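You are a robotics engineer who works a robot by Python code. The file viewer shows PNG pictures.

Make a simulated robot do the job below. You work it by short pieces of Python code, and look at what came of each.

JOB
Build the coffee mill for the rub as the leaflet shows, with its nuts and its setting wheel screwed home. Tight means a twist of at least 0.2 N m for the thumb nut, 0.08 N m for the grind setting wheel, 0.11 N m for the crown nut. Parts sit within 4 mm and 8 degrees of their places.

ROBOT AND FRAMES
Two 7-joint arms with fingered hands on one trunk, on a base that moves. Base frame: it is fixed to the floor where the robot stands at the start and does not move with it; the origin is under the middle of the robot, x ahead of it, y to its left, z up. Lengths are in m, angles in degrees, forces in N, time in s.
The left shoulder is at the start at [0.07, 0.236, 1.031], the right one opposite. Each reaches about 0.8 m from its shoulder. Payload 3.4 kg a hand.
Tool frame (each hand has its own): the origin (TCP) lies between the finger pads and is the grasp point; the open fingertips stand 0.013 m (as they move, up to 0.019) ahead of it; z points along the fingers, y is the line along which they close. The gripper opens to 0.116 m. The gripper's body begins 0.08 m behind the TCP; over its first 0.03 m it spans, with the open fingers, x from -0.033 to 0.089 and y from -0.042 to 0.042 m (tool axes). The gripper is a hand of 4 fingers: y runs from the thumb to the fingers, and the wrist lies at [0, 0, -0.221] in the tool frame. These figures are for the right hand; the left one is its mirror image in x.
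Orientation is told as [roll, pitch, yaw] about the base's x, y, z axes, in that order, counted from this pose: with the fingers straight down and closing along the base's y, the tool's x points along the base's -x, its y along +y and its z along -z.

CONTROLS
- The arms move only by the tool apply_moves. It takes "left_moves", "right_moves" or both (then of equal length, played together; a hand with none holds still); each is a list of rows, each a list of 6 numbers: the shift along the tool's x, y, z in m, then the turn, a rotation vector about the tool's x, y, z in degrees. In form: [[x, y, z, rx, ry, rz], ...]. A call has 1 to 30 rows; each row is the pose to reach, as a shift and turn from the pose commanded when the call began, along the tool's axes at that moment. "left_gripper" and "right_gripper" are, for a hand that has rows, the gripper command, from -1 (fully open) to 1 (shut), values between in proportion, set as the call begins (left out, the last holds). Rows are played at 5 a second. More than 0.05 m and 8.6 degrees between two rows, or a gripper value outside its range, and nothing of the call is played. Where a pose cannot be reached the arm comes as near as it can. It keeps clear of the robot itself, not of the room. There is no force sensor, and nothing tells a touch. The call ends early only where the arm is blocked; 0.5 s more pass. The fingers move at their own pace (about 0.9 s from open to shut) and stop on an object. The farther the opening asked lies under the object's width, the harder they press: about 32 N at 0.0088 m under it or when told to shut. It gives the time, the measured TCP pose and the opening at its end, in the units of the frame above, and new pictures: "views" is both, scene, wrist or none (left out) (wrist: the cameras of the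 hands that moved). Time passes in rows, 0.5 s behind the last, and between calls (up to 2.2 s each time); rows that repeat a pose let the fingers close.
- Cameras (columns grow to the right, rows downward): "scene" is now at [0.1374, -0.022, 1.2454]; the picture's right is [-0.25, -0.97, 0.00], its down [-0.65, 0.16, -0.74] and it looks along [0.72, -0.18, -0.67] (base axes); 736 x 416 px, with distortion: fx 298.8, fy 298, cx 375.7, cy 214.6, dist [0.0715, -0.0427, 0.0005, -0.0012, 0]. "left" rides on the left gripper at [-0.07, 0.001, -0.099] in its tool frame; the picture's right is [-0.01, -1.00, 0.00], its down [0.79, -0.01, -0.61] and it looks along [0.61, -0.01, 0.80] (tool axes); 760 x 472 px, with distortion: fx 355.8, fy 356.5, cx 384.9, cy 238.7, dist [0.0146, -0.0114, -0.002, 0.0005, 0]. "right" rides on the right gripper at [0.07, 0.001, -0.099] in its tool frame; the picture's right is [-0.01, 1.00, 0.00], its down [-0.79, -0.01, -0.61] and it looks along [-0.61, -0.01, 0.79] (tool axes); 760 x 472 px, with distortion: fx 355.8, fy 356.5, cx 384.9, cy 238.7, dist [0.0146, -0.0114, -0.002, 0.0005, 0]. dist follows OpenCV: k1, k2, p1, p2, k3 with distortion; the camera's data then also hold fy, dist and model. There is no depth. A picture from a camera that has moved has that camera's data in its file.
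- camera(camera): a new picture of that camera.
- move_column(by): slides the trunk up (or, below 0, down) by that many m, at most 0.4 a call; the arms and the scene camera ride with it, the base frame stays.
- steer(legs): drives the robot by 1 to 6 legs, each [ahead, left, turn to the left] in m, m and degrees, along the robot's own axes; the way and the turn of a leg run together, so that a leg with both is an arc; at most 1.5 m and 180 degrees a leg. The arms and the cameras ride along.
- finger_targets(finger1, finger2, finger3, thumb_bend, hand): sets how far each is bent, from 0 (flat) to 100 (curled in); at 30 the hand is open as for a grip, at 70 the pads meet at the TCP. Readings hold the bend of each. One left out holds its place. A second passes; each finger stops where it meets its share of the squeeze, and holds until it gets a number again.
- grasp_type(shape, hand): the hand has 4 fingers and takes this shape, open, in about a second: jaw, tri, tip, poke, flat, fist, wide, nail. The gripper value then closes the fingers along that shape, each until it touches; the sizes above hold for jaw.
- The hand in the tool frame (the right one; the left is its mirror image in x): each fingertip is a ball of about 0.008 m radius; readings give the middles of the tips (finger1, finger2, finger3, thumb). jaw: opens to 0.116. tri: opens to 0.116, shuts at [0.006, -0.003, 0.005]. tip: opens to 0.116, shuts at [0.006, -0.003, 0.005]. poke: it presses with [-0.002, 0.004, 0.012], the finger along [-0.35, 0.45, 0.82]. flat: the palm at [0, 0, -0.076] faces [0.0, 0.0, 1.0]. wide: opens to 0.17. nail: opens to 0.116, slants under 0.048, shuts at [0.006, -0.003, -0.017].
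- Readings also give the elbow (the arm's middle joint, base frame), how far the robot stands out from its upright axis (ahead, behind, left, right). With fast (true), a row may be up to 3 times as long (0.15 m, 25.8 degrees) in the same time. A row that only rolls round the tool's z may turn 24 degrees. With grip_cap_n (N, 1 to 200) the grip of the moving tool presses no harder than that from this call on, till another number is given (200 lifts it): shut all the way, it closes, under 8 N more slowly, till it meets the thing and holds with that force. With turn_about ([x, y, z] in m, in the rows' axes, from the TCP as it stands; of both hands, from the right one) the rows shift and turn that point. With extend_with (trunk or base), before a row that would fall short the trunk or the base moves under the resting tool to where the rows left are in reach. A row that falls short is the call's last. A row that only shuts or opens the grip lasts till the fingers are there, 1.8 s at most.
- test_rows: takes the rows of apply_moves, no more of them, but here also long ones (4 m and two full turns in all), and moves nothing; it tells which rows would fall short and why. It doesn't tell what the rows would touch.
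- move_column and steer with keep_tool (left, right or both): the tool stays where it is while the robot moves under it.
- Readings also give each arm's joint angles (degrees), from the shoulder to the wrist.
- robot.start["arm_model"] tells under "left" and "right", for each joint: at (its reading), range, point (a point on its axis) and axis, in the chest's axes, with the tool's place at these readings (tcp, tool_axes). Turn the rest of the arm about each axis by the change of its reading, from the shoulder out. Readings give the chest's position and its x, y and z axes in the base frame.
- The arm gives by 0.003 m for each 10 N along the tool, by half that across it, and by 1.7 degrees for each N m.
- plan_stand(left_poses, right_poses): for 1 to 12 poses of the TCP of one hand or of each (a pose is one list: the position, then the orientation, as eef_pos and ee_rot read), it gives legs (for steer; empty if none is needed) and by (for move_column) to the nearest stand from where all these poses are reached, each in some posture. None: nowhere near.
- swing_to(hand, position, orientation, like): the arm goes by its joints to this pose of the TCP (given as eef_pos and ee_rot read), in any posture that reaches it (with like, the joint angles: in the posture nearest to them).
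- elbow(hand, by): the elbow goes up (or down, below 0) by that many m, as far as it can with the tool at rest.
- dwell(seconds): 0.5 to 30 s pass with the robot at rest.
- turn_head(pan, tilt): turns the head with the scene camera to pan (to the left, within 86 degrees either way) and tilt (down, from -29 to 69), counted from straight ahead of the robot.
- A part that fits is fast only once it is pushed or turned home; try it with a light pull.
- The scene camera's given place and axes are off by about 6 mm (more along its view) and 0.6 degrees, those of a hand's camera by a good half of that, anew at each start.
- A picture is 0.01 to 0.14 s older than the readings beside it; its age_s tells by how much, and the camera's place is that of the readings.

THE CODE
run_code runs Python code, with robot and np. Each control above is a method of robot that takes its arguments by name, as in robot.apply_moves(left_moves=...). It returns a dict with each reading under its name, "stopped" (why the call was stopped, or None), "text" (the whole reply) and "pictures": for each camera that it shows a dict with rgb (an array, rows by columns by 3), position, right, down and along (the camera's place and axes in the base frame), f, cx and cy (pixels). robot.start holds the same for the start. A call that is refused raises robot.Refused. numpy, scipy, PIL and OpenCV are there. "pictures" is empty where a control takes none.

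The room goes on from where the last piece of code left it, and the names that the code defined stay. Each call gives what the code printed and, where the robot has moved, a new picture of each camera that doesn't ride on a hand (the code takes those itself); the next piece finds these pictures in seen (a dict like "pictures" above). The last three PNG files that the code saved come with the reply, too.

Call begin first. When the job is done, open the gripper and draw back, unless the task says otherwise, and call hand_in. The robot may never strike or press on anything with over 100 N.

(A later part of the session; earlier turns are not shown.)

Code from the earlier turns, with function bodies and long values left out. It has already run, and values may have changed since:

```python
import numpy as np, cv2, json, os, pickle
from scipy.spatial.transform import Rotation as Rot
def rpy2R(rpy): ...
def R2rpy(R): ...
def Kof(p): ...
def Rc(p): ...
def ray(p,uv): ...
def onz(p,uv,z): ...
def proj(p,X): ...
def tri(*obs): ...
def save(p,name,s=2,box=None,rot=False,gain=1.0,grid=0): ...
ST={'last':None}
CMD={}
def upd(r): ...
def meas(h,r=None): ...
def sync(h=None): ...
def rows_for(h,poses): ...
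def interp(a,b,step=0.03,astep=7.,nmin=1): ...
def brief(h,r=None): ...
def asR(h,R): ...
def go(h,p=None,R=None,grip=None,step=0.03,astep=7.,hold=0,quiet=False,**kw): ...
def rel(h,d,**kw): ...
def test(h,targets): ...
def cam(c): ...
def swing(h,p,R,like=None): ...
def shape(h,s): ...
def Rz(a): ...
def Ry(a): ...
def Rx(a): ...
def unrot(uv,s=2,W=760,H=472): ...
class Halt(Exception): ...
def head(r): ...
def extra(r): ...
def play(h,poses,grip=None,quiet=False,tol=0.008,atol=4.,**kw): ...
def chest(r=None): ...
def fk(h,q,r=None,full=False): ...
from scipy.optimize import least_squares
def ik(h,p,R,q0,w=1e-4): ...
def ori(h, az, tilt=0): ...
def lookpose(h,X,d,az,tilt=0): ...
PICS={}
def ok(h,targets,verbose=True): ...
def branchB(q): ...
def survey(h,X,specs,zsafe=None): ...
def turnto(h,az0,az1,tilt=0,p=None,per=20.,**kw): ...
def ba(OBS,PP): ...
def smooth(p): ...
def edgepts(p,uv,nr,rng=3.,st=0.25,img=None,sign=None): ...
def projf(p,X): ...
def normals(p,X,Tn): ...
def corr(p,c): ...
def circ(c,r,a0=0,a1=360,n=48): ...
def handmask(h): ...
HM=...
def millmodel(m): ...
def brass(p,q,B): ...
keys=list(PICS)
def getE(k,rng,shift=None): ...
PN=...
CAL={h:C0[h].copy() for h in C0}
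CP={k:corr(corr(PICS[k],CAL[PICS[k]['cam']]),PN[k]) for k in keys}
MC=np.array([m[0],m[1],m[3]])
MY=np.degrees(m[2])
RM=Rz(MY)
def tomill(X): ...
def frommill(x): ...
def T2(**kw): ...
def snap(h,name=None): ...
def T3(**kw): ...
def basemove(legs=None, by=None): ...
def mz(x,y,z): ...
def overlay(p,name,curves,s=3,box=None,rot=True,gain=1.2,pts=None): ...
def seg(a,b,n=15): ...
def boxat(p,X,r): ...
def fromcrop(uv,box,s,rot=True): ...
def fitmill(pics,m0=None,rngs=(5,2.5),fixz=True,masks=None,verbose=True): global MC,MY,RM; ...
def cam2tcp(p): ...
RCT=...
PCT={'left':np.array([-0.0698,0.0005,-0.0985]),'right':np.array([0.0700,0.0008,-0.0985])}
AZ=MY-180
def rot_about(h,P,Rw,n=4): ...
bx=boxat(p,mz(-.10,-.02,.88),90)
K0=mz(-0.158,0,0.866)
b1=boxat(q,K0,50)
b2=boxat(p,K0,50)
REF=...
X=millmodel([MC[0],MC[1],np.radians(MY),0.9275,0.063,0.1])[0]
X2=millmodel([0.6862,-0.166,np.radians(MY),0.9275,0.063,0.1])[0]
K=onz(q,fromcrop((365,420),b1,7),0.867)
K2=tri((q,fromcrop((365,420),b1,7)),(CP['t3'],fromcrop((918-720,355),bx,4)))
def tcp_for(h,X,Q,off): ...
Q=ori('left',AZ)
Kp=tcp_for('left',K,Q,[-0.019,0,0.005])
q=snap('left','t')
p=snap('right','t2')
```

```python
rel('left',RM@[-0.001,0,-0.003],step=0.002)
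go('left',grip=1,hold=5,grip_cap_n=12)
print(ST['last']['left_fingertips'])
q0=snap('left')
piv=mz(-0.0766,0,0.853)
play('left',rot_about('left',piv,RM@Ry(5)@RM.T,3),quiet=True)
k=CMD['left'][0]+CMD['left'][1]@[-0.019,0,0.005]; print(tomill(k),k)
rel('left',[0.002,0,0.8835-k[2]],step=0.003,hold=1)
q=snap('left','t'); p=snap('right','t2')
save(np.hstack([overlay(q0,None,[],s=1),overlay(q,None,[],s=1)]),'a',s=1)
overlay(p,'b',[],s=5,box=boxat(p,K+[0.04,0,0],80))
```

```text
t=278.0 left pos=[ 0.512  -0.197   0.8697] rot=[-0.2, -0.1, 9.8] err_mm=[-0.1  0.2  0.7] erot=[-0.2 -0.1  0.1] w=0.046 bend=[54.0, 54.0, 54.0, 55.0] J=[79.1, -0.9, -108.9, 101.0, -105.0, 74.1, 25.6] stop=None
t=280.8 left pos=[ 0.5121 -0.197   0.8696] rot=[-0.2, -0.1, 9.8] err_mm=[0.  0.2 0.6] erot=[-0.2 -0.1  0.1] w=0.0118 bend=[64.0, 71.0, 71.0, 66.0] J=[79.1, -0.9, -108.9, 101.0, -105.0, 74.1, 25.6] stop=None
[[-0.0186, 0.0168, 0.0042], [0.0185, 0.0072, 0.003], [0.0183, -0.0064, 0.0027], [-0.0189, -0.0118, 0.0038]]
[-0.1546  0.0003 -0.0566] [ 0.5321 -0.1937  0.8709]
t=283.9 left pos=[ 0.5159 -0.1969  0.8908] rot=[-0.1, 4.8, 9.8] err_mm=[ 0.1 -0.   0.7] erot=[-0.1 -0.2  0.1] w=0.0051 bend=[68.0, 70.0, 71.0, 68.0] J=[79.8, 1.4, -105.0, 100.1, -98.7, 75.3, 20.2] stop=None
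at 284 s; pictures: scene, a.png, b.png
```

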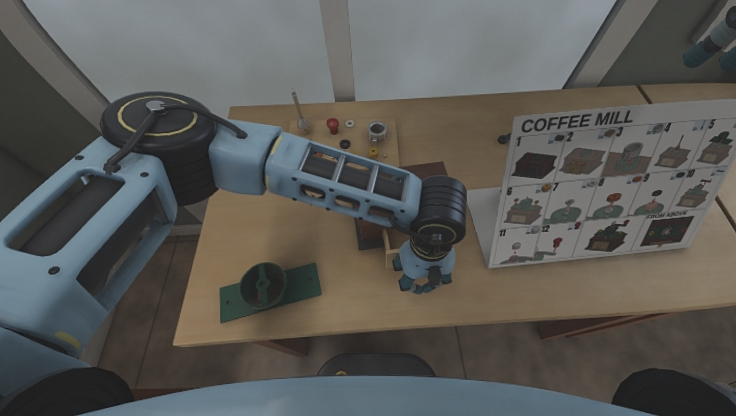

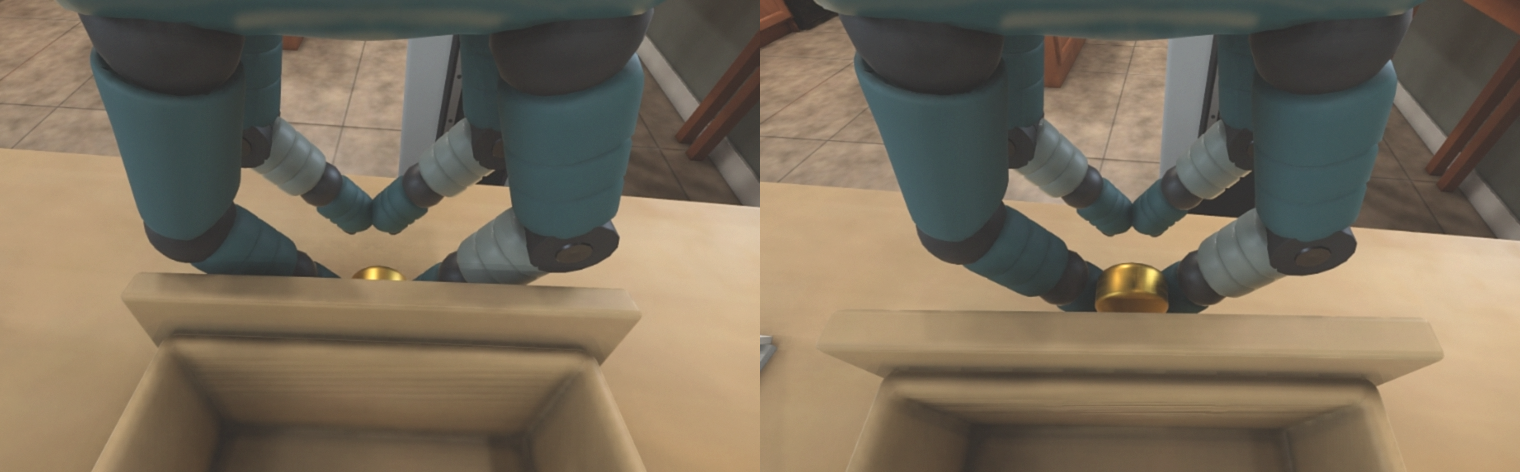

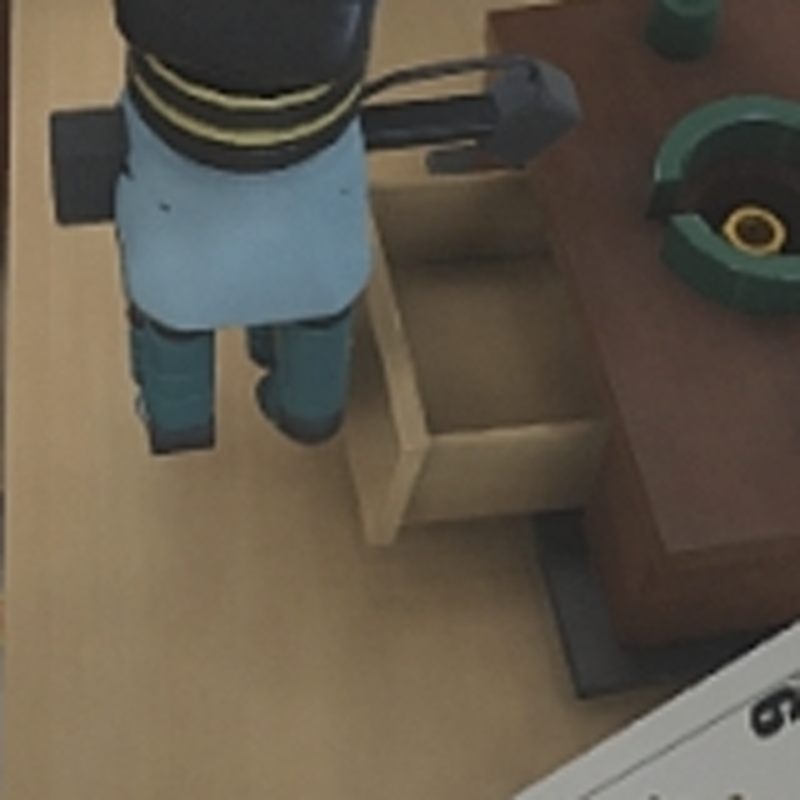

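```python
def pair_depth(p,a,b,w):
    zs=np.linspace(0.86,0.95,901); d=[np.linalg.norm(onz(p,a,z)-onz(p,b,z)) for z in zs]; z=zs[np.argmin(np.abs(np.array(d)-w))]
    return onz(p,a,z),onz(p,b,z)
for a,b in [((58,345),(684,353)),((74,311),(668,318))]:
    A,B=pair_depth(q,unrot(a,1),unrot(b,1),0.1115); print(A,B,tomill(A),tomill(B))
A,B=pair_depth(q0,unrot((122,297),1),unrot((641,310),1),0.1115); print(A,B,tomill(A),tomill(B))
print(ST['last']['left_fingertips'])
```

```text
[ 0.5768 -0.2437  0.9229] [ 0.5574 -0.1339  0.9229] [-0.1189 -0.0565 -0.0046] [-0.1195  0.055  -0.0046]
[ 0.5707 -0.2449  0.9239] [ 0.5512 -0.135   0.9239] [-0.1251 -0.0566 -0.0036] [-0.1259  0.055  -0.0036]
[ 0.5555 -0.2444  0.9001] [ 0.5374 -0.1344  0.9001] [-0.1401 -0.0536 -0.0274] [-0.1393  0.0579 -0.0274]
[[-0.019, 0.0111, 0.0038], [0.0186, 0.0066, 0.0053], [0.0194, -0.0072, 0.0039], [-0.019, -0.0096, 0.0048]]
at 284 s; pictures: none, as the robot has not moved
```

```python
rel('left',RM@[-0.001,0,-0.0135],step=0.003,hold=1)
q=snap('left')
def push(h,d,n,lim=0.003,step=0.003):
    d=np.array(d,float); u_=d/np.linalg.norm(d); hist=[]
    for i in range(n):
        rel(h,d/n,step=step,quiet=True); e=meas(h)[0]-CMD[h][0]; hist.append(round(float(e@u_)*1000,1))
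        if -(e@u_)>lim: print('lag stop'); break
    print('lag mm',hist); brief(h)
push('left',RM@[0.045,0,0],5)
q2=snap('left'); p=snap('right','t2')
save(np.hstack([overlay(q,None,[],s=1),overlay(q2,None,[],s=1)]),'a',s=1)
overlay(p,'b',[],s=5,box=boxat(p,K+[0.06,0,0],80))
```

```text
t=285.5 left pos=[ 0.5146 -0.1991  0.8773] rot=[-0.1, 4.8, 9.8] err_mm=[-0.2 -2.1  0.7] erot=[-0.1 -0.2  0.1] w=0.0016 bend=[71.0, 71.0, 71.0, 74.0] J=[78.5, 0.9, -106.3, 99.0, -99.9, 74.1, 20.1] stop=None
lag mm [0.8, 0.2, 0.1, 1.2, 1.2]
t=290.7 left pos=[ 0.5603 -0.1887  0.8771] rot=[-0.1, 4.8, 9.8] err_mm=[1.1 0.8 0.5] erot=[-0.1 -0.2  0.1] w=0.0012 bend=[71.0, 71.0, 71.0, 73.0] J=[78.9, 2.8, -105.2, 92.8, -97.6, 74.0, 11.5] stop=None
at 291 s; pictures: scene, a.png, b.png
```

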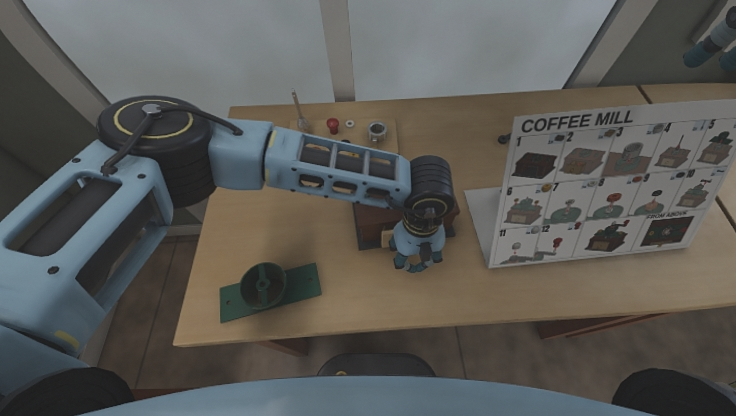

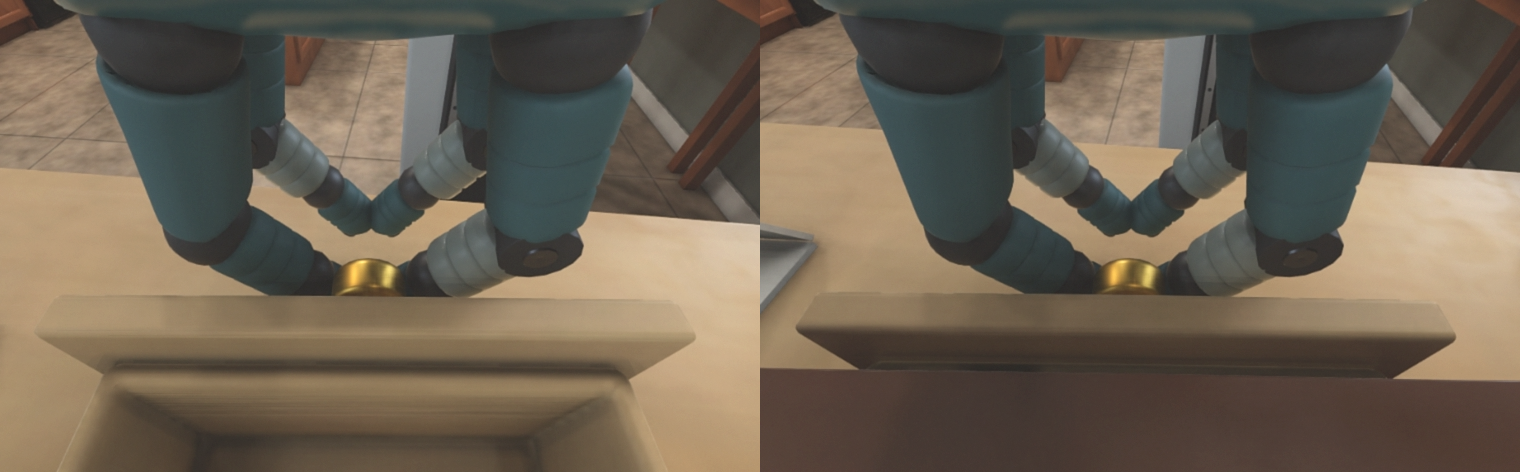

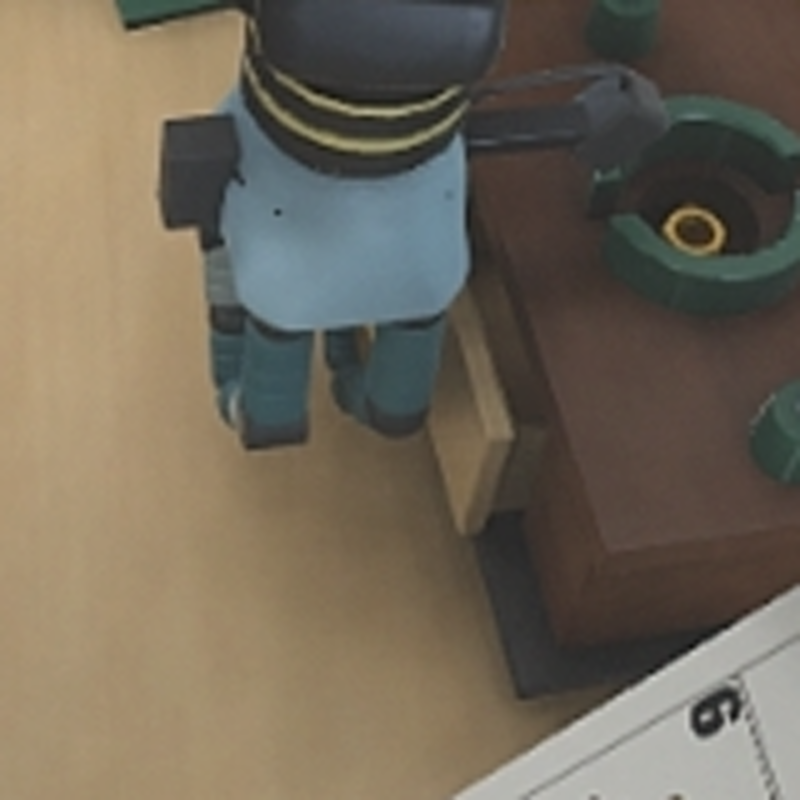

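```python
A,B=pair_depth(q2,unrot((36,328),1),unrot((696,337),1),0.1115); print(tomill(A),tomill(B))
E1=onz(q2,unrot((10,368),1),0.9275);E2=onz(q2,unrot((750,380),1),0.9275); print(tomill(E1),tomill(E2))
gap=(tomill(E1)[0]+tomill(E2)[0]-tomill(A)[0]-tomill(B)[0])/2; print(gap)
push('left',RM@[gap-0.002,0,-0.001],4,lim=0.002)
q3=snap('left'); p=snap('right','t2')
overlay(q3,'a',[],s=1.5)
overlay(p,'b',[],s=5,box=boxat(p,K+[0.06,0,0],80))
```

```text
[-0.0764 -0.0559 -0.0119] [-0.0769  0.0555 -0.0119]
[-0.0651 -0.0435  0.    ] [-0.0653  0.0474  0.    ]
0.011467073401698752
lag mm [0.8, 1.1, 1.2, 1.2]
t=293.1 left pos=[ 0.5698 -0.1876  0.8765] rot=[-0.1, 4.8, 9.8] err_mm=[1.3 0.3 0.9] erot=[-0.1 -0.2  0.1] w=0.0012 bend=[71.0, 71.0, 71.0, 73.0] J=[78.9, 2.9, -105.0, 91.2, -97.1, 74.0, 9.8] stop=None
at 293 s; pictures: scene, a.png, b.png
```

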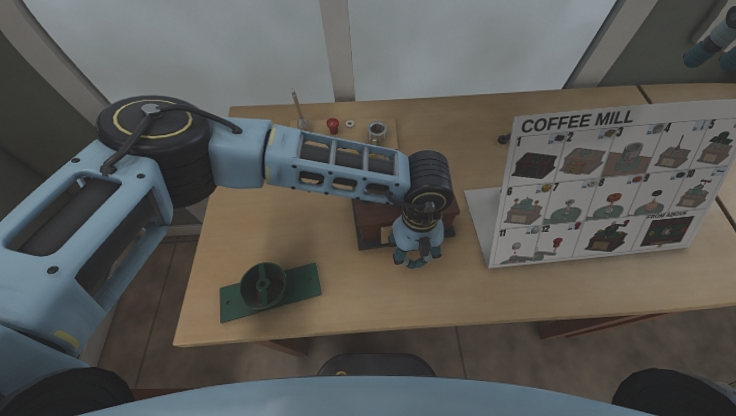

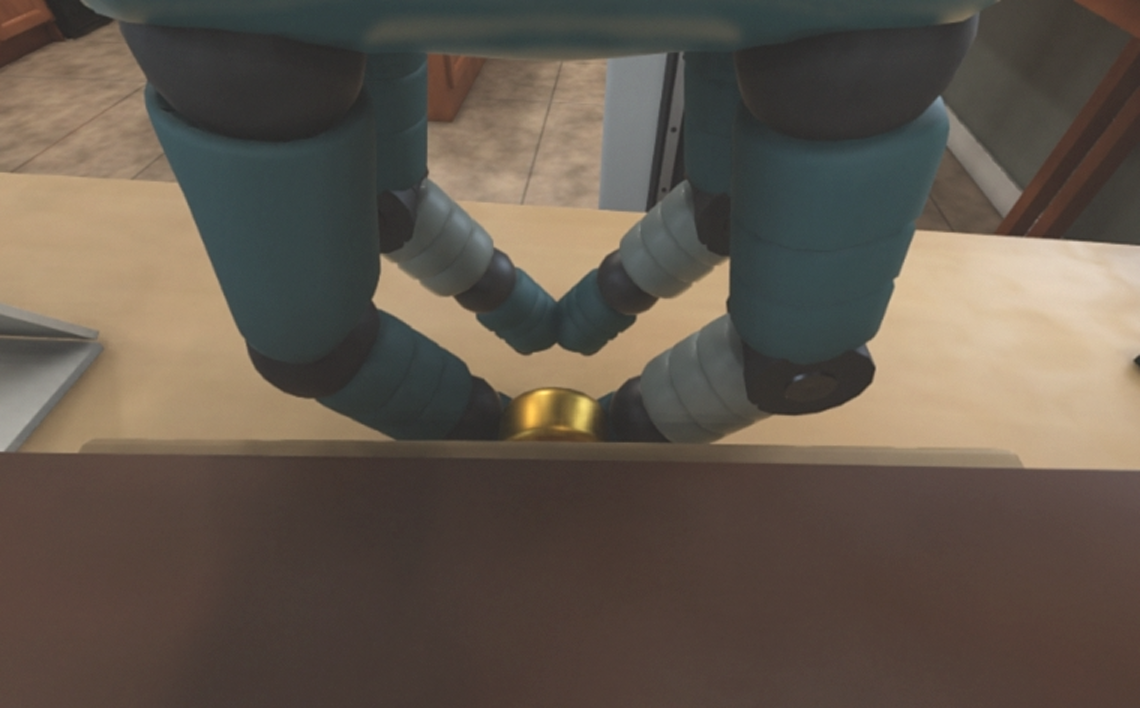

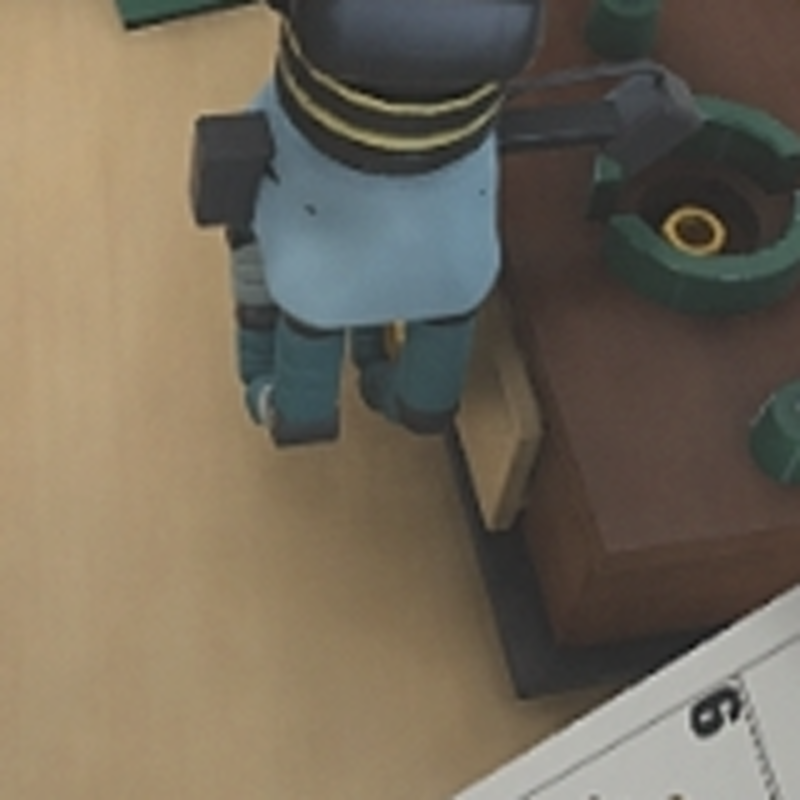

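```python
rel('left',[0,0,-0.005],step=0.002,quiet=True)
push('left',RM@[0.005,0,0],3,lim=0.0005)
go('left',grip=0.3,hold=3)
rel('left',RM@[-0.035,0,0.0],step=0.01,quiet=True)
rel('left',RM@[-0.0,0,0.05],step=0.02)
q3=snap('left'); p=snap('right','t2')
overlay(q3,'a',[],s=1.5)
overlay(p,'b',[],s=5,box=boxat(p,K+[0.06,0,0],80))
```

```text
lag mm [1.6, 1.2, 0.2]
t=295.6 left pos=[ 0.5738 -0.1876  0.8712] rot=[-0.1, 4.8, 9.8] err_mm=[ 0.3 -0.6  0.6] erot=[-0.1 -0.2  0.1] w=0.0012 bend=[71.0, 71.0, 71.0, 73.0] J=[78.4, 2.7, -105.2, 89.8, -97.2, 73.6, 8.7] stop=None
t=297.1 left pos=[ 0.5742 -0.1877  0.8715] rot=[-0.1, 4.8, 9.8] err_mm=[ 0.7 -0.7  0.9] erot=[-0.1 -0.2  0.1] w=0.0404 bend=[56.0, 56.0, 56.0, 56.0] J=[78.5, 2.7, -105.2, 89.8, -97.2, 73.7, 8.7] stop=None
t=299.5 left pos=[ 0.5395 -0.1927  0.9203] rot=[0.1, 5.1, 9.9] err_mm=[ 0.5  0.2 -0.3] erot=[0.1 0.1 0.2] w=0.0404 bend=[56.0, 56.0, 56.0, 56.0] J=[82.6, 3.4, -101.3, 99.3, -94.5, 78.3, 16.3] stop=None
at 300 s; pictures: scene, a.png, b.png
```

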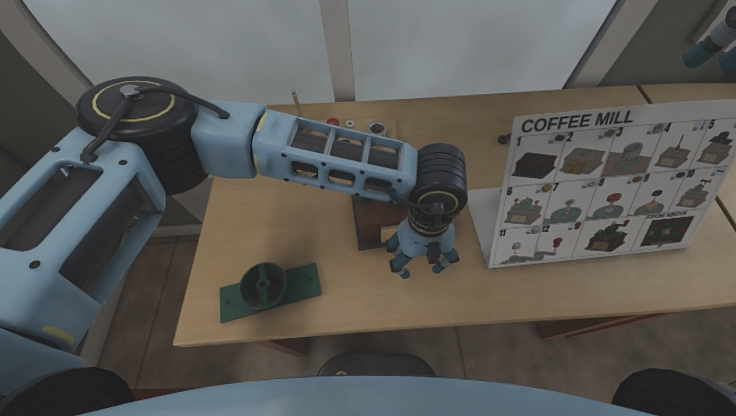

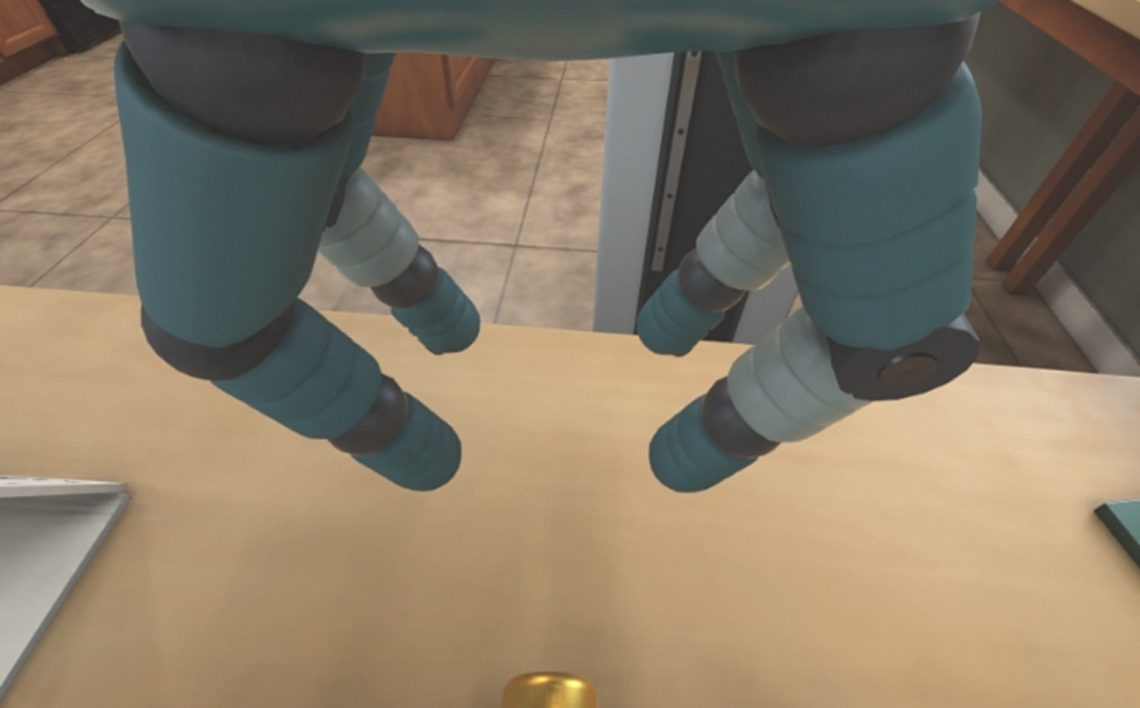

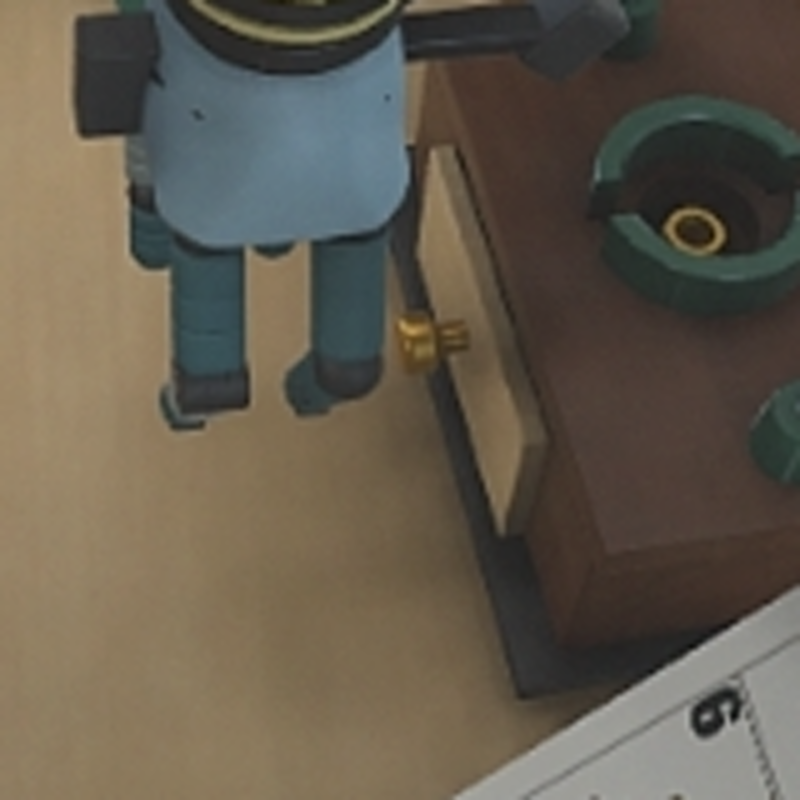

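```python
go('left',(0.54,-0.12,1.10),ori('left',-170))
go('left',(0.60,0.0,1.16),ori('left',-170))
turnto('left',-170,-30)
shape('left','wide')
basemove([[0.165,0,0]])
TR=np.array([0.885,-0.07,0.86])
survey('left',TR,[('t0',-20,15,0.24),('t1',-70,10,0.24)])
survey('left',[0.88,0.04,0.87],[('t2',-5,5,0.26)])
for k in ['t0','t1','t2']: save(CP[k],k,rot=True,gain=1.1)
```

```text
t=301.5 left pos=[ 0.5403 -0.1199  1.0994] rot=[-0.2, 0.0, 9.9] err_mm=[ 0.3  0.1 -0.6] erot=[-0.2 -0.  -0.1] w=0.0405 bend=[56.0, 56.0, 56.0, 56.0] J=[99.6, 18.9, -83.1, 117.1, -77.4, 94.6, 19.1] stop=None
t=303.1 left pos=[0.6016 0.0012 1.1606] rot=[-0.2, 0.1, 9.9] err_mm=[1.6 1.2 0.6] erot=[-0.2  0.1 -0.1] w=0.0405 bend=[56.0, 56.0, 56.0, 56.0] J=[102.5, 41.3, -77.0, 116.1, -71.7, 104.3, -2.0] stop=None
t=305.1 left pos=[ 0.6006 -0.0007  1.1609] rot=[-0.1, 0.0, 149.8] err_mm=[ 0.6 -0.7  0.9] erot=[ 0.1 -0.1 -0.2] w=0.0405 bend=[56.0, 56.0, 56.0, 56.0] J=[114.5, 42.0, -89.8, 116.0, -66.4, 96.7, 135.2] stop=None
left wide 0.1701 [0.0, 0.0, 0.0, 0.0] [[-0.0182, 0.093, -0.0124], [0.0187, 0.092, -0.012], [0.0188, -0.0934, -0.0123], [-0.0188, -0.093, -0.0123]]
[0.3878, -0.1127, -0.1] None [0.3912, -0.1152, 1.2432] []
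t=310.6 left pos=[ 0.8369 -0.0552  0.9682] rot=[-0.1, -15.0, 159.7] err_mm=[-0.3 -1.1  0.9] erot=[ 0.1 -0.  -0.3] w=0.1701 bend=[0.0, 0.0, 0.0, 0.0] J=[92.2, 17.5, -103.7, 81.3, -75.9, 88.5, 131.7] stop=None
t=312.9 left pos=[ 0.8645 -0.0139  0.9616] rot=[0.1, -10.0, 109.7] err_mm=[ 1.2  0.7 -0.9] erot=[-0.   0.1 -0.3] w=0.1701 bend=[0.0, 0.0, 0.0, 0.0] J=[93.4, 23.1, -105.4, 88.4, -87.4, 85.9, 84.3] stop=None
t=315.5 left pos=[0.8032 0.0451 0.9836] rot=[0.0, -5.0, 174.9] err_mm=[ 2.  -0.2 -0.1] erot=[-0.   0.  -0.1] w=0.1701 bend=[0.0, 0.0, 0.0, 0.0] J=[99.1, 46.4, -106.4, 112.3, -83.5, 81.1, 149.0] stop=None
at 316 s; pictures: scene, t0.png, t1.png, t2.png
```

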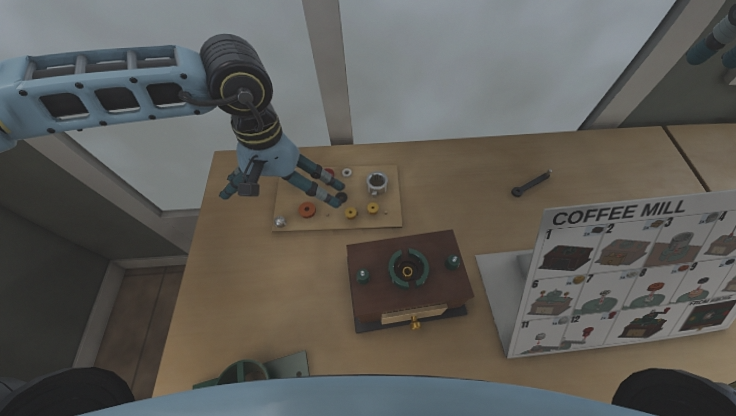

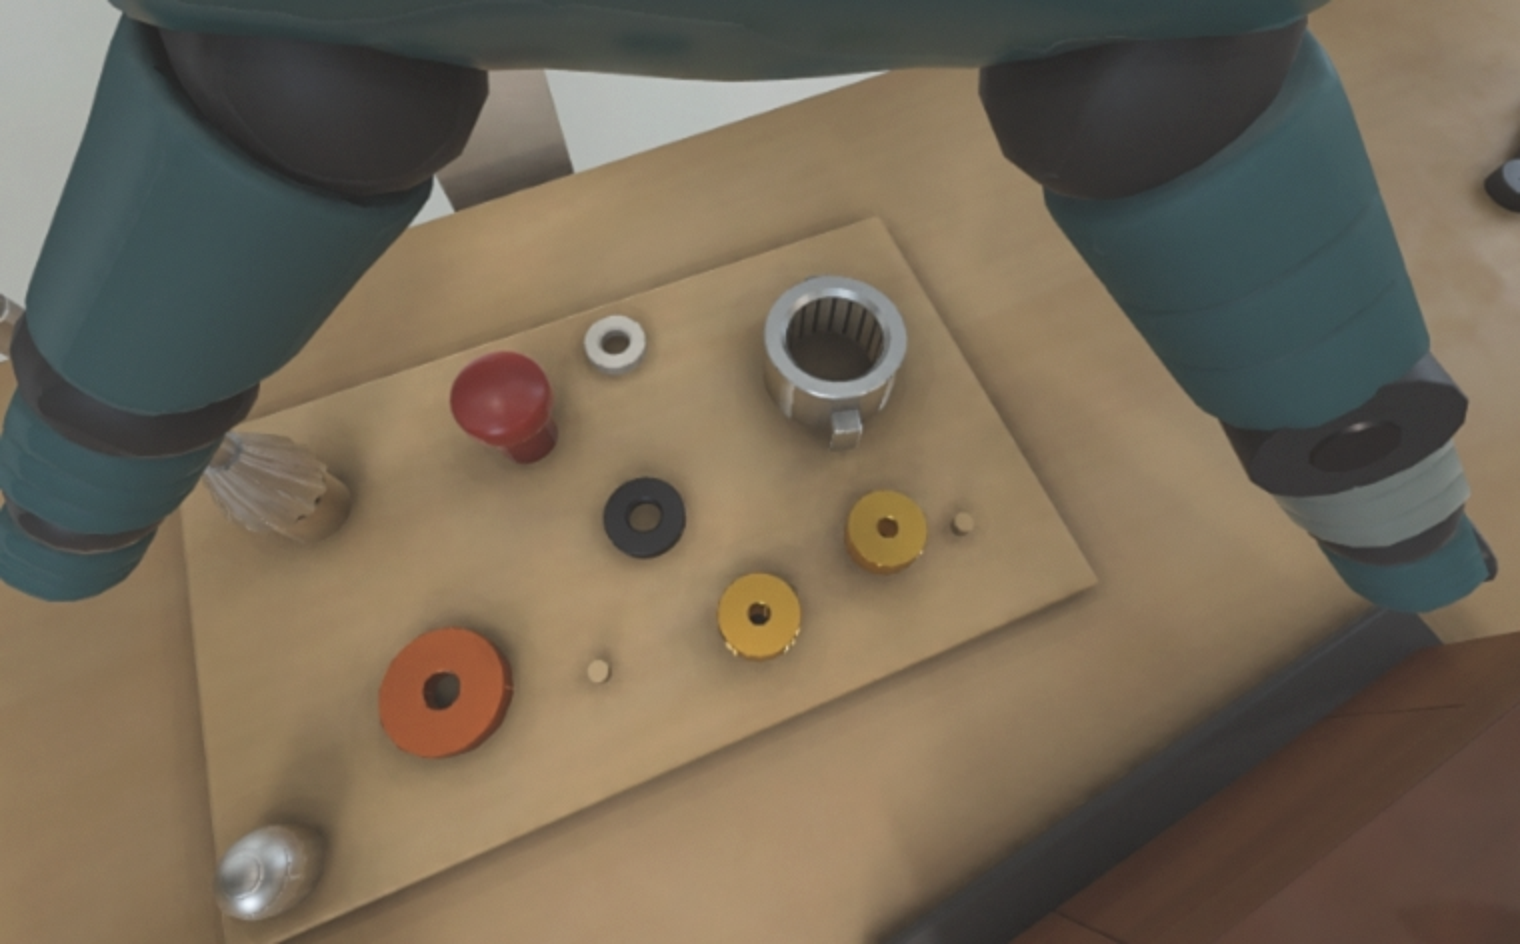

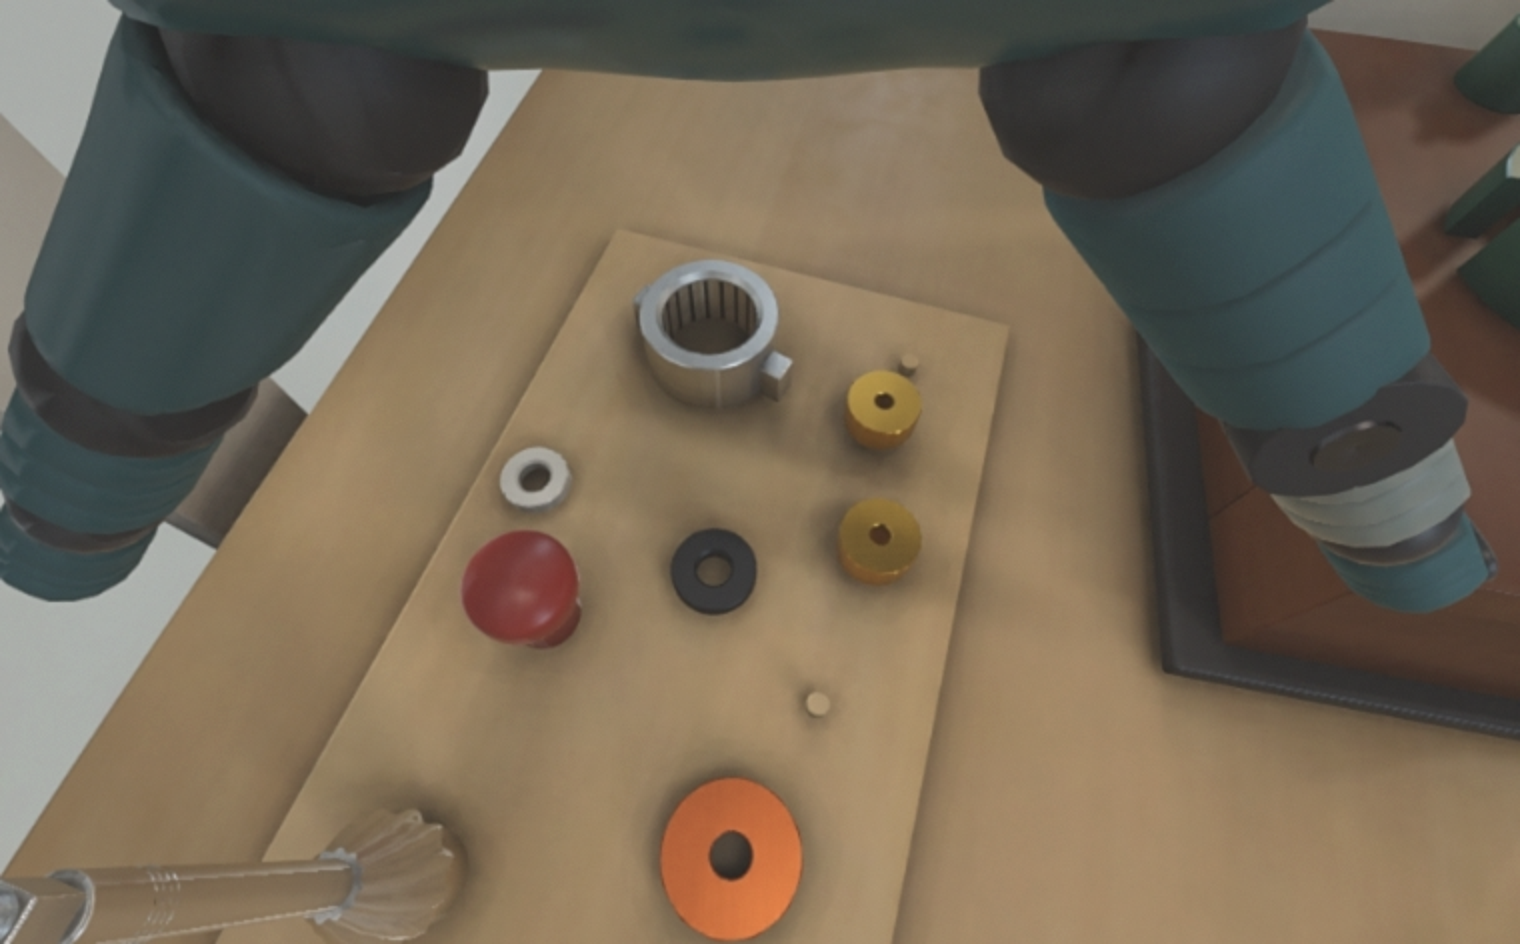

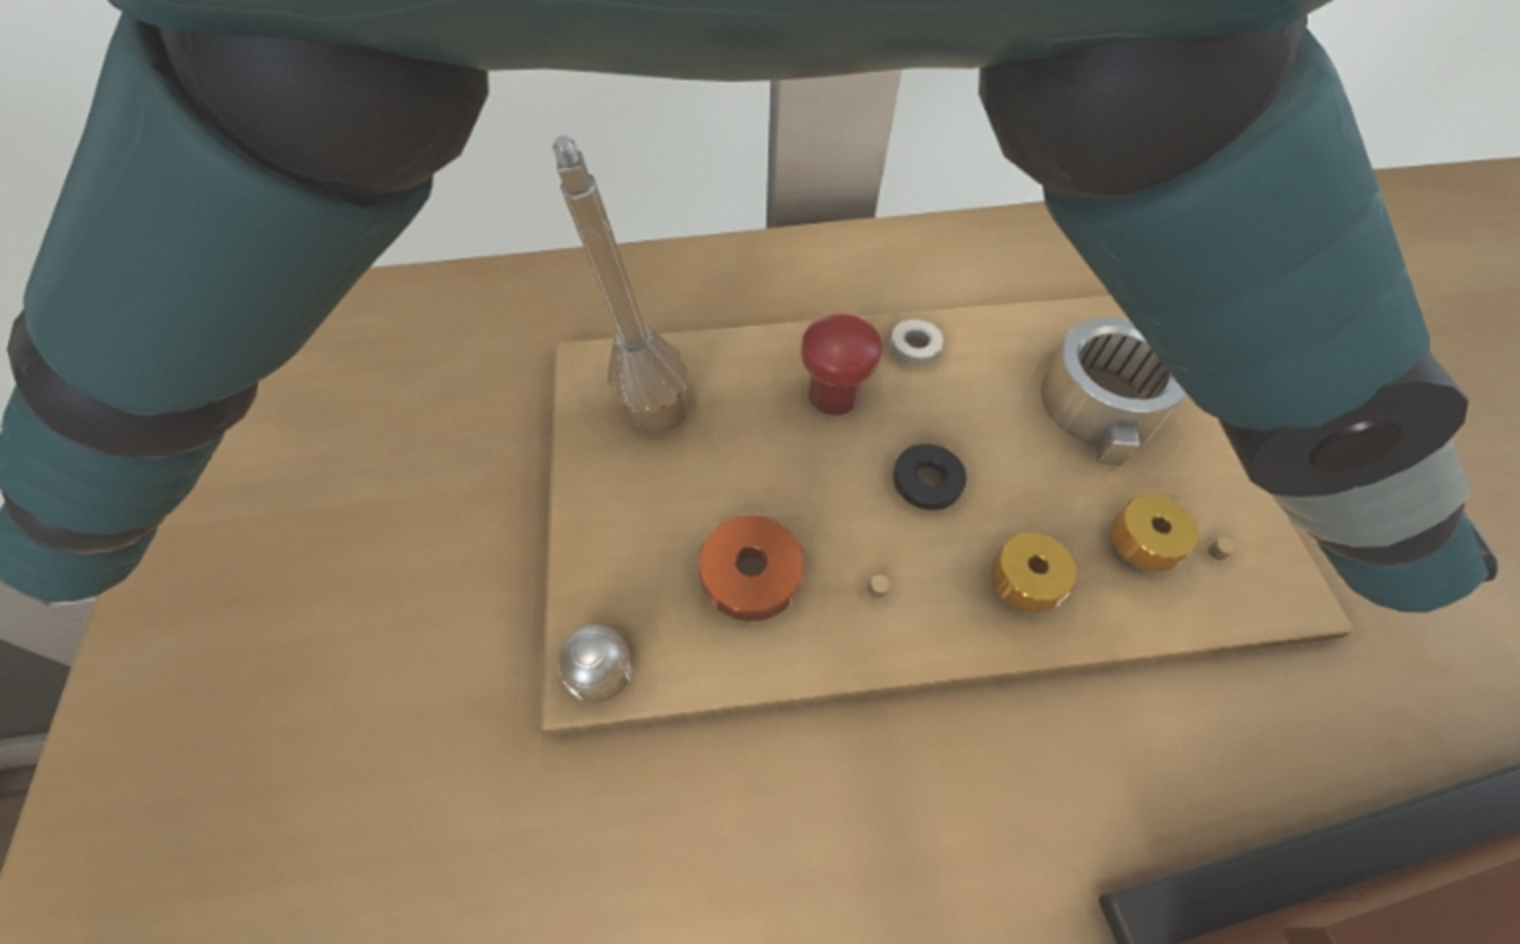

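```python
PP={}
PP['ring']=T3(t0=(836,336),t1=(709,314),t2=(1122,365))
PP['ww']=T3(t0=(615,342),t1=(535,477),t2=(917,339))
PP['bw']=T3(t0=(644,515),t1=(714,568),t2=(930,474))
PP['nA']=T3(t0=(759,613),t1=(880,534),t2=(1038,565))
PP['nB']=T3(t0=(887,527),t1=(884,401),t2=(1161,524))
PP['wheel']=T3(t0=(441,690),t1=(730,855),t2=(751,561))
PP['crowntop']=T3(t0=(243,880),t2=(588,657))
PP['knobhead']=T3(t0=(501,399),t1=(520,586),t2=(841,349))
PP['lugtop']=T3(t0=(846,421),t1=(779,363),t2=(1123,436))
PP['shafttip']=T3(t1=(2,912),t2=(564,143))
PP['conetop']=T3(t1=(335,885),t2=(633,338))
PP['shoulder']=T3(t1=(72,905),t2=(579,187))
PP['peg']=T3(t0=(597,670),t1=(818,703),t2=(878,583))
PP['trayFR']=T3(t0=(1097,579),t1=(1008,326),t2=(1350,629))
for k,v_ in PP.items(): print(k,v_)
def fitcirc(pics,c,r,rngs=(3,1.5),fixz=False,fixr=False,arcs=None,gmin=6,n=48):
    x=np.r_[c,r]; free=[0,1]+([] if fixz else [2])+([] if fixr else [3])
    for rng in rngs:
        E=[]
        for i,p in enumerate(pics):
            a=arcs[i] if arcs else (0,360)
            X,Tn=circ(x[:3],x[3],*a,n=n); uv,nr=normals(p,X,Tn); e,g,good=edgepts(p,uv,nr,rng); E.append((e,nr,good&(g>gmin),a))
        def f(y):
            z=x.copy(); z[free]=y
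            return np.concatenate([((projf(p,circ(z[:3],z[3],*a,n=n)[0])-e)*nr).sum(1)[g] for p,(e,nr,g,a) in zip(pics,E)])
        s=least_squares(f,x[free],loss='cauchy',f_scale=0.5,x_scale=1e-3); x[free]=s.x
    return x,np.sqrt(np.median(s.fun**2))
def fararc(p,c,half=95):
    d=np.array(c)[:2]-p['position'][:2]; a=np.degrees(np.arctan2(d[1],d[0])); return (a-half,a+half)
ps=[CP[k] for k in ['t0','t1','t2']]
for k,r0 in [('ring',0.0245),('ww',0.011),('bw',0.014),('nA',0.013),('nB',0.013),('wheel',0.02)]:
    for p in ps:
        print(k,*fitcirc([p],PP[k][0],r0,rngs=(4,2,1.5),fixz=True))
```

```text
ring (array([ 0.9159, -0.1162,  0.8721]), 0.0019)
ww (array([ 0.9506, -0.0434,  0.8548]), 0.0016)
bw (array([ 0.8814, -0.0347,  0.8548]), 0.0014)
nA (array([ 0.8355, -0.0593,  0.8674]), 0.0015)
nB (array([ 0.8475, -0.1064,  0.8681]), 0.0016)
wheel (array([0.8472, 0.0376, 0.86  ]), 0.0016)
crowntop (array([0.8148, 0.0911, 0.8685]), 0.001)
knobhead (array([ 0.9258, -0.0031,  0.8794]), 0.0014)
lugtop (array([ 0.8867, -0.1089,  0.8661]), 0.0017)
shafttip (array([0.9317, 0.0804, 0.9656]), 0.0058)
conetop (array([0.9234, 0.0739, 0.8953]), 0.0019)
shoulder (array([0.9351, 0.0808, 0.9493]), 0.0046)
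peg (array([ 0.8377, -0.007 ,  0.8555]), 0.0016)
trayFR (array([ 0.812 , -0.1699,  0.8498]), 0.0017)
ring [ 0.9155 -0.1173  0.8721  0.0246] 0.111369620754029
ring [ 0.9155 -0.1161  0.8721  0.0246] 0.16047693281469863
ring [ 0.9194 -0.1176  0.8721  0.0246] 0.26114649471167756
ww [ 0.95   -0.0443  0.8548  0.0113] 0.11755589638633682
ww [ 0.9504 -0.0426  0.8548  0.0113] 0.1220985065348818
ww [ 0.9534 -0.0436  0.8548  0.0112] 0.052005848065585024
bw [ 0.88   -0.0358  0.8548  0.0142] 0.3095596760833922
bw [ 0.8808 -0.0334  0.8548  0.0142] 0.2866449900095711
bw [ 0.8823 -0.0341  0.8548  0.0148] 0.4447380439799157
nA [ 0.8343 -0.0603  0.8674  0.0123] 0.13056409452036424
nA [ 0.8351 -0.0584  0.8674  0.0123] 0.2365807956468254
nA [ 0.837  -0.0592  0.8674  0.0125] 0.1345424419406133
nB [ 0.8463 -0.1075  0.8681  0.0123] 0.14069154990573424
nB [ 0.847  -0.1052  0.8681  0.0125] 0.1156694400843568
nB [ 0.849  -0.1065  0.8681  0.0123] 0.13161397837713337
wheel [0.8459 0.0365 0.86   0.0183] 0.10976211445173978
wheel [0.8469 0.0382 0.86   0.0181] 0.05925851885505259
wheel [0.8487 0.0378 0.86   0.0183] 0.16643518388595888
at 316 s; pictures: none, as the robot has not moved
```

```python
for h in ['left','right']:
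    rows=[]
    for k in keys:
        p=PICS[k]
        if p['cam']!=h or k in('m7','n5','m0'): continue
        # true camera (BA) relative to nominal mount
        q=corr(corr(p,CAL[h]),PN[k]); Rq=Rc(q); Rn=Rq@Rot.from_rotvec(CAL[h][3:]).as_matrix().T; cn=q['position']-Rn@CAL[h][:3]
        Qt=Rn@RCT[h].T; pt=cn-Qt@PCT[h]
        Qc=Rc(p)@RCT[h].T; pc=p['position']-Qc@PCT[h]
        rv=lambda A:Rot.from_matrix(A@Qt.T).as_rotvec(degrees=True)
        rows.append(np.r_[(pc-pt)*1e3,(p['tcp']-pt)*1e3,(p['cmd'][0]-pt)*1e3,rv(Qc),rv(p['Q']),rv(p['cmd'][1])])
    rows=np.array(rows); print(h); print(rows.mean(0).reshape(6,3).round(2)); print(rows.std(0).reshape(6,3).round(2))
for k in ['t0','t1','t2']:
    p=CP[k]; print(k,(cam2tcp(p)[0]-p['cmd'][0])*1e3,(p['tcp']-p['cmd'][0])*1e3,Rot.from_matrix(cam2tcp(p)[1]@p['cmd'][1].T).as_rotvec(degrees=True),Rot.from_matrix(p['Q']@p['cmd'][1].T).as_rotvec(degrees=True))
```

```text
left
[[-0.04 -0.33 -0.12]
 [-0.37  0.62 -0.08]
 [-0.92 -0.33  1.28]
 [-0.02  0.01 -0.  ]
 [-0.03 -0.03 -0.01]
 [-0.16  0.1   0.05]]
[[0.68 0.48 0.53]
 [0.66 0.78 0.62]
 [0.86 0.67 0.95]
 [0.03 0.04 0.02]
 [0.06 0.06 0.08]
 [0.14 0.11 0.13]]
right
[[-0.22  0.05 -0.12]
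 [-0.29  0.12  0.19]
 [-0.71 -1.07 -0.9 ]
 [ 0.01  0.03 -0.  ]
 [-0.03  0.01 -0.  ]
 [ 0.02  0.08  0.01]]
[[0.46 0.48 0.55]
 [0.75 0.48 0.66]
 [0.69 0.91 0.77]
 [0.04 0.04 0.04]
 [0.08 0.07 0.04]
 [0.1  0.16 0.14]]
t0 [-0.3442 -1.9176  1.5605] [-0.3098 -1.1044  0.9133] [ 0.1096  0.0248 -0.2312] [ 0.0907 -0.0333 -0.3259]
t1 [ 0.9947 -0.0373 -1.4596] [ 1.1681  0.6607 -0.8903] [ 0.0053  0.1298 -0.185 ] [-0.0334  0.0926 -0.2826]
t2 [ 2.5856 -1.2421  0.9063] [ 2.0283 -0.1905 -0.1171] [ 0.0897  0.0571 -0.0008] [-0.   0.  -0.1]
at 316 s; pictures: none, as the robot has not moved
```

```python
def visible(k,c,r):
    p=CP[k]; X=circ(c,r*1.2,n=12)[0]
    if ((X-p['position'])@p['along']).min()<0.05: return False
    uv=projf(p,X)
    if uv[:,0].min()<5 or uv[:,0].max()>754 or uv[:,1].min()<5 or uv[:,1].max()>466: return False
    ui=uv.round().astype(int)
    return HM[p['cam']][ui[:,1],ui[:,0]].sum()<=1
good=[k for k in keys if k not in('m7','n5')]
PART={}
for nme,c,r in [('ring',[0.9158,-0.1165,0.8695],0.0248),('ww',[0.951,-0.0435,0.851],0.0114),('bw',[0.881,-0.0345,0.851],0.0143),('nA',[0.8347,-0.0581,0.864],0.0125),('nB',[0.8469,-0.1067,0.864],0.0125),('wheel',[0.847,0.039,0.857],0.0184)]:
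    ks=[k for k in good if visible(k,c,r)]
    x,e=fitcirc([CP[k] for k in ks],c,r,rngs=(3,2,1.5),arcs=[fararc(CP[k],c,90) for k in ks],n=16)
    PART[nme]=x; print(nme,len(ks),x,e)
ks=[k for k in good]
c=[0.6704,-0.1708,0.9455]
print('collar outer',fitcirc([CP[k] for k in ks],c,0.033,rngs=(5,3,2,1.5),arcs=[fararc(CP[k],c,90) for k in ks],n=24))
c=[0.6704,-0.1708,0.9235]
print('brass outer',fitcirc([CP[k] for k in ks],c,0.0085,rngs=(2,1.5),arcs=[fararc(CP[k],c,90) for k in ks],n=24))
save(np.hstack([overlay(CP['m11'],None,[],s=6,box=boxat(CP['m11'],[0.6704,-0.1708,0.935],80),gain=1.7),overlay(CP['t2'],None,[],s=6,box=boxat(CP['t2'],[0.927,0.075,0.915],80))]),'a',s=0.8)
```

```text
ring 13 [ 0.9151 -0.1152  0.8723  0.0244] 0.22059227659267386
ww 10 [ 0.9518 -0.0424  0.8523  0.0112] 0.17989709009623447
bw 16 [ 0.8814 -0.0334  0.8518  0.014 ] 0.15590459144726118
nA 21 [ 0.8344 -0.0582  0.8645  0.0125] 0.15078583236731644
nB 25 [ 0.8466 -0.1065  0.8646  0.0124] 0.19116693557289155
wheel 8 [0.8467 0.0399 0.8559 0.0188] 0.21331835401261545
collar outer (array([ 0.6703, -0.1709,  0.9477,  0.0338]), np.float64(0.14680700028189153))
brass outer (array([ 0.6703, -0.1709,  0.9238,  0.0086]), np.float64(0.1499002938410769))
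at 316 s; pictures: a.png
```

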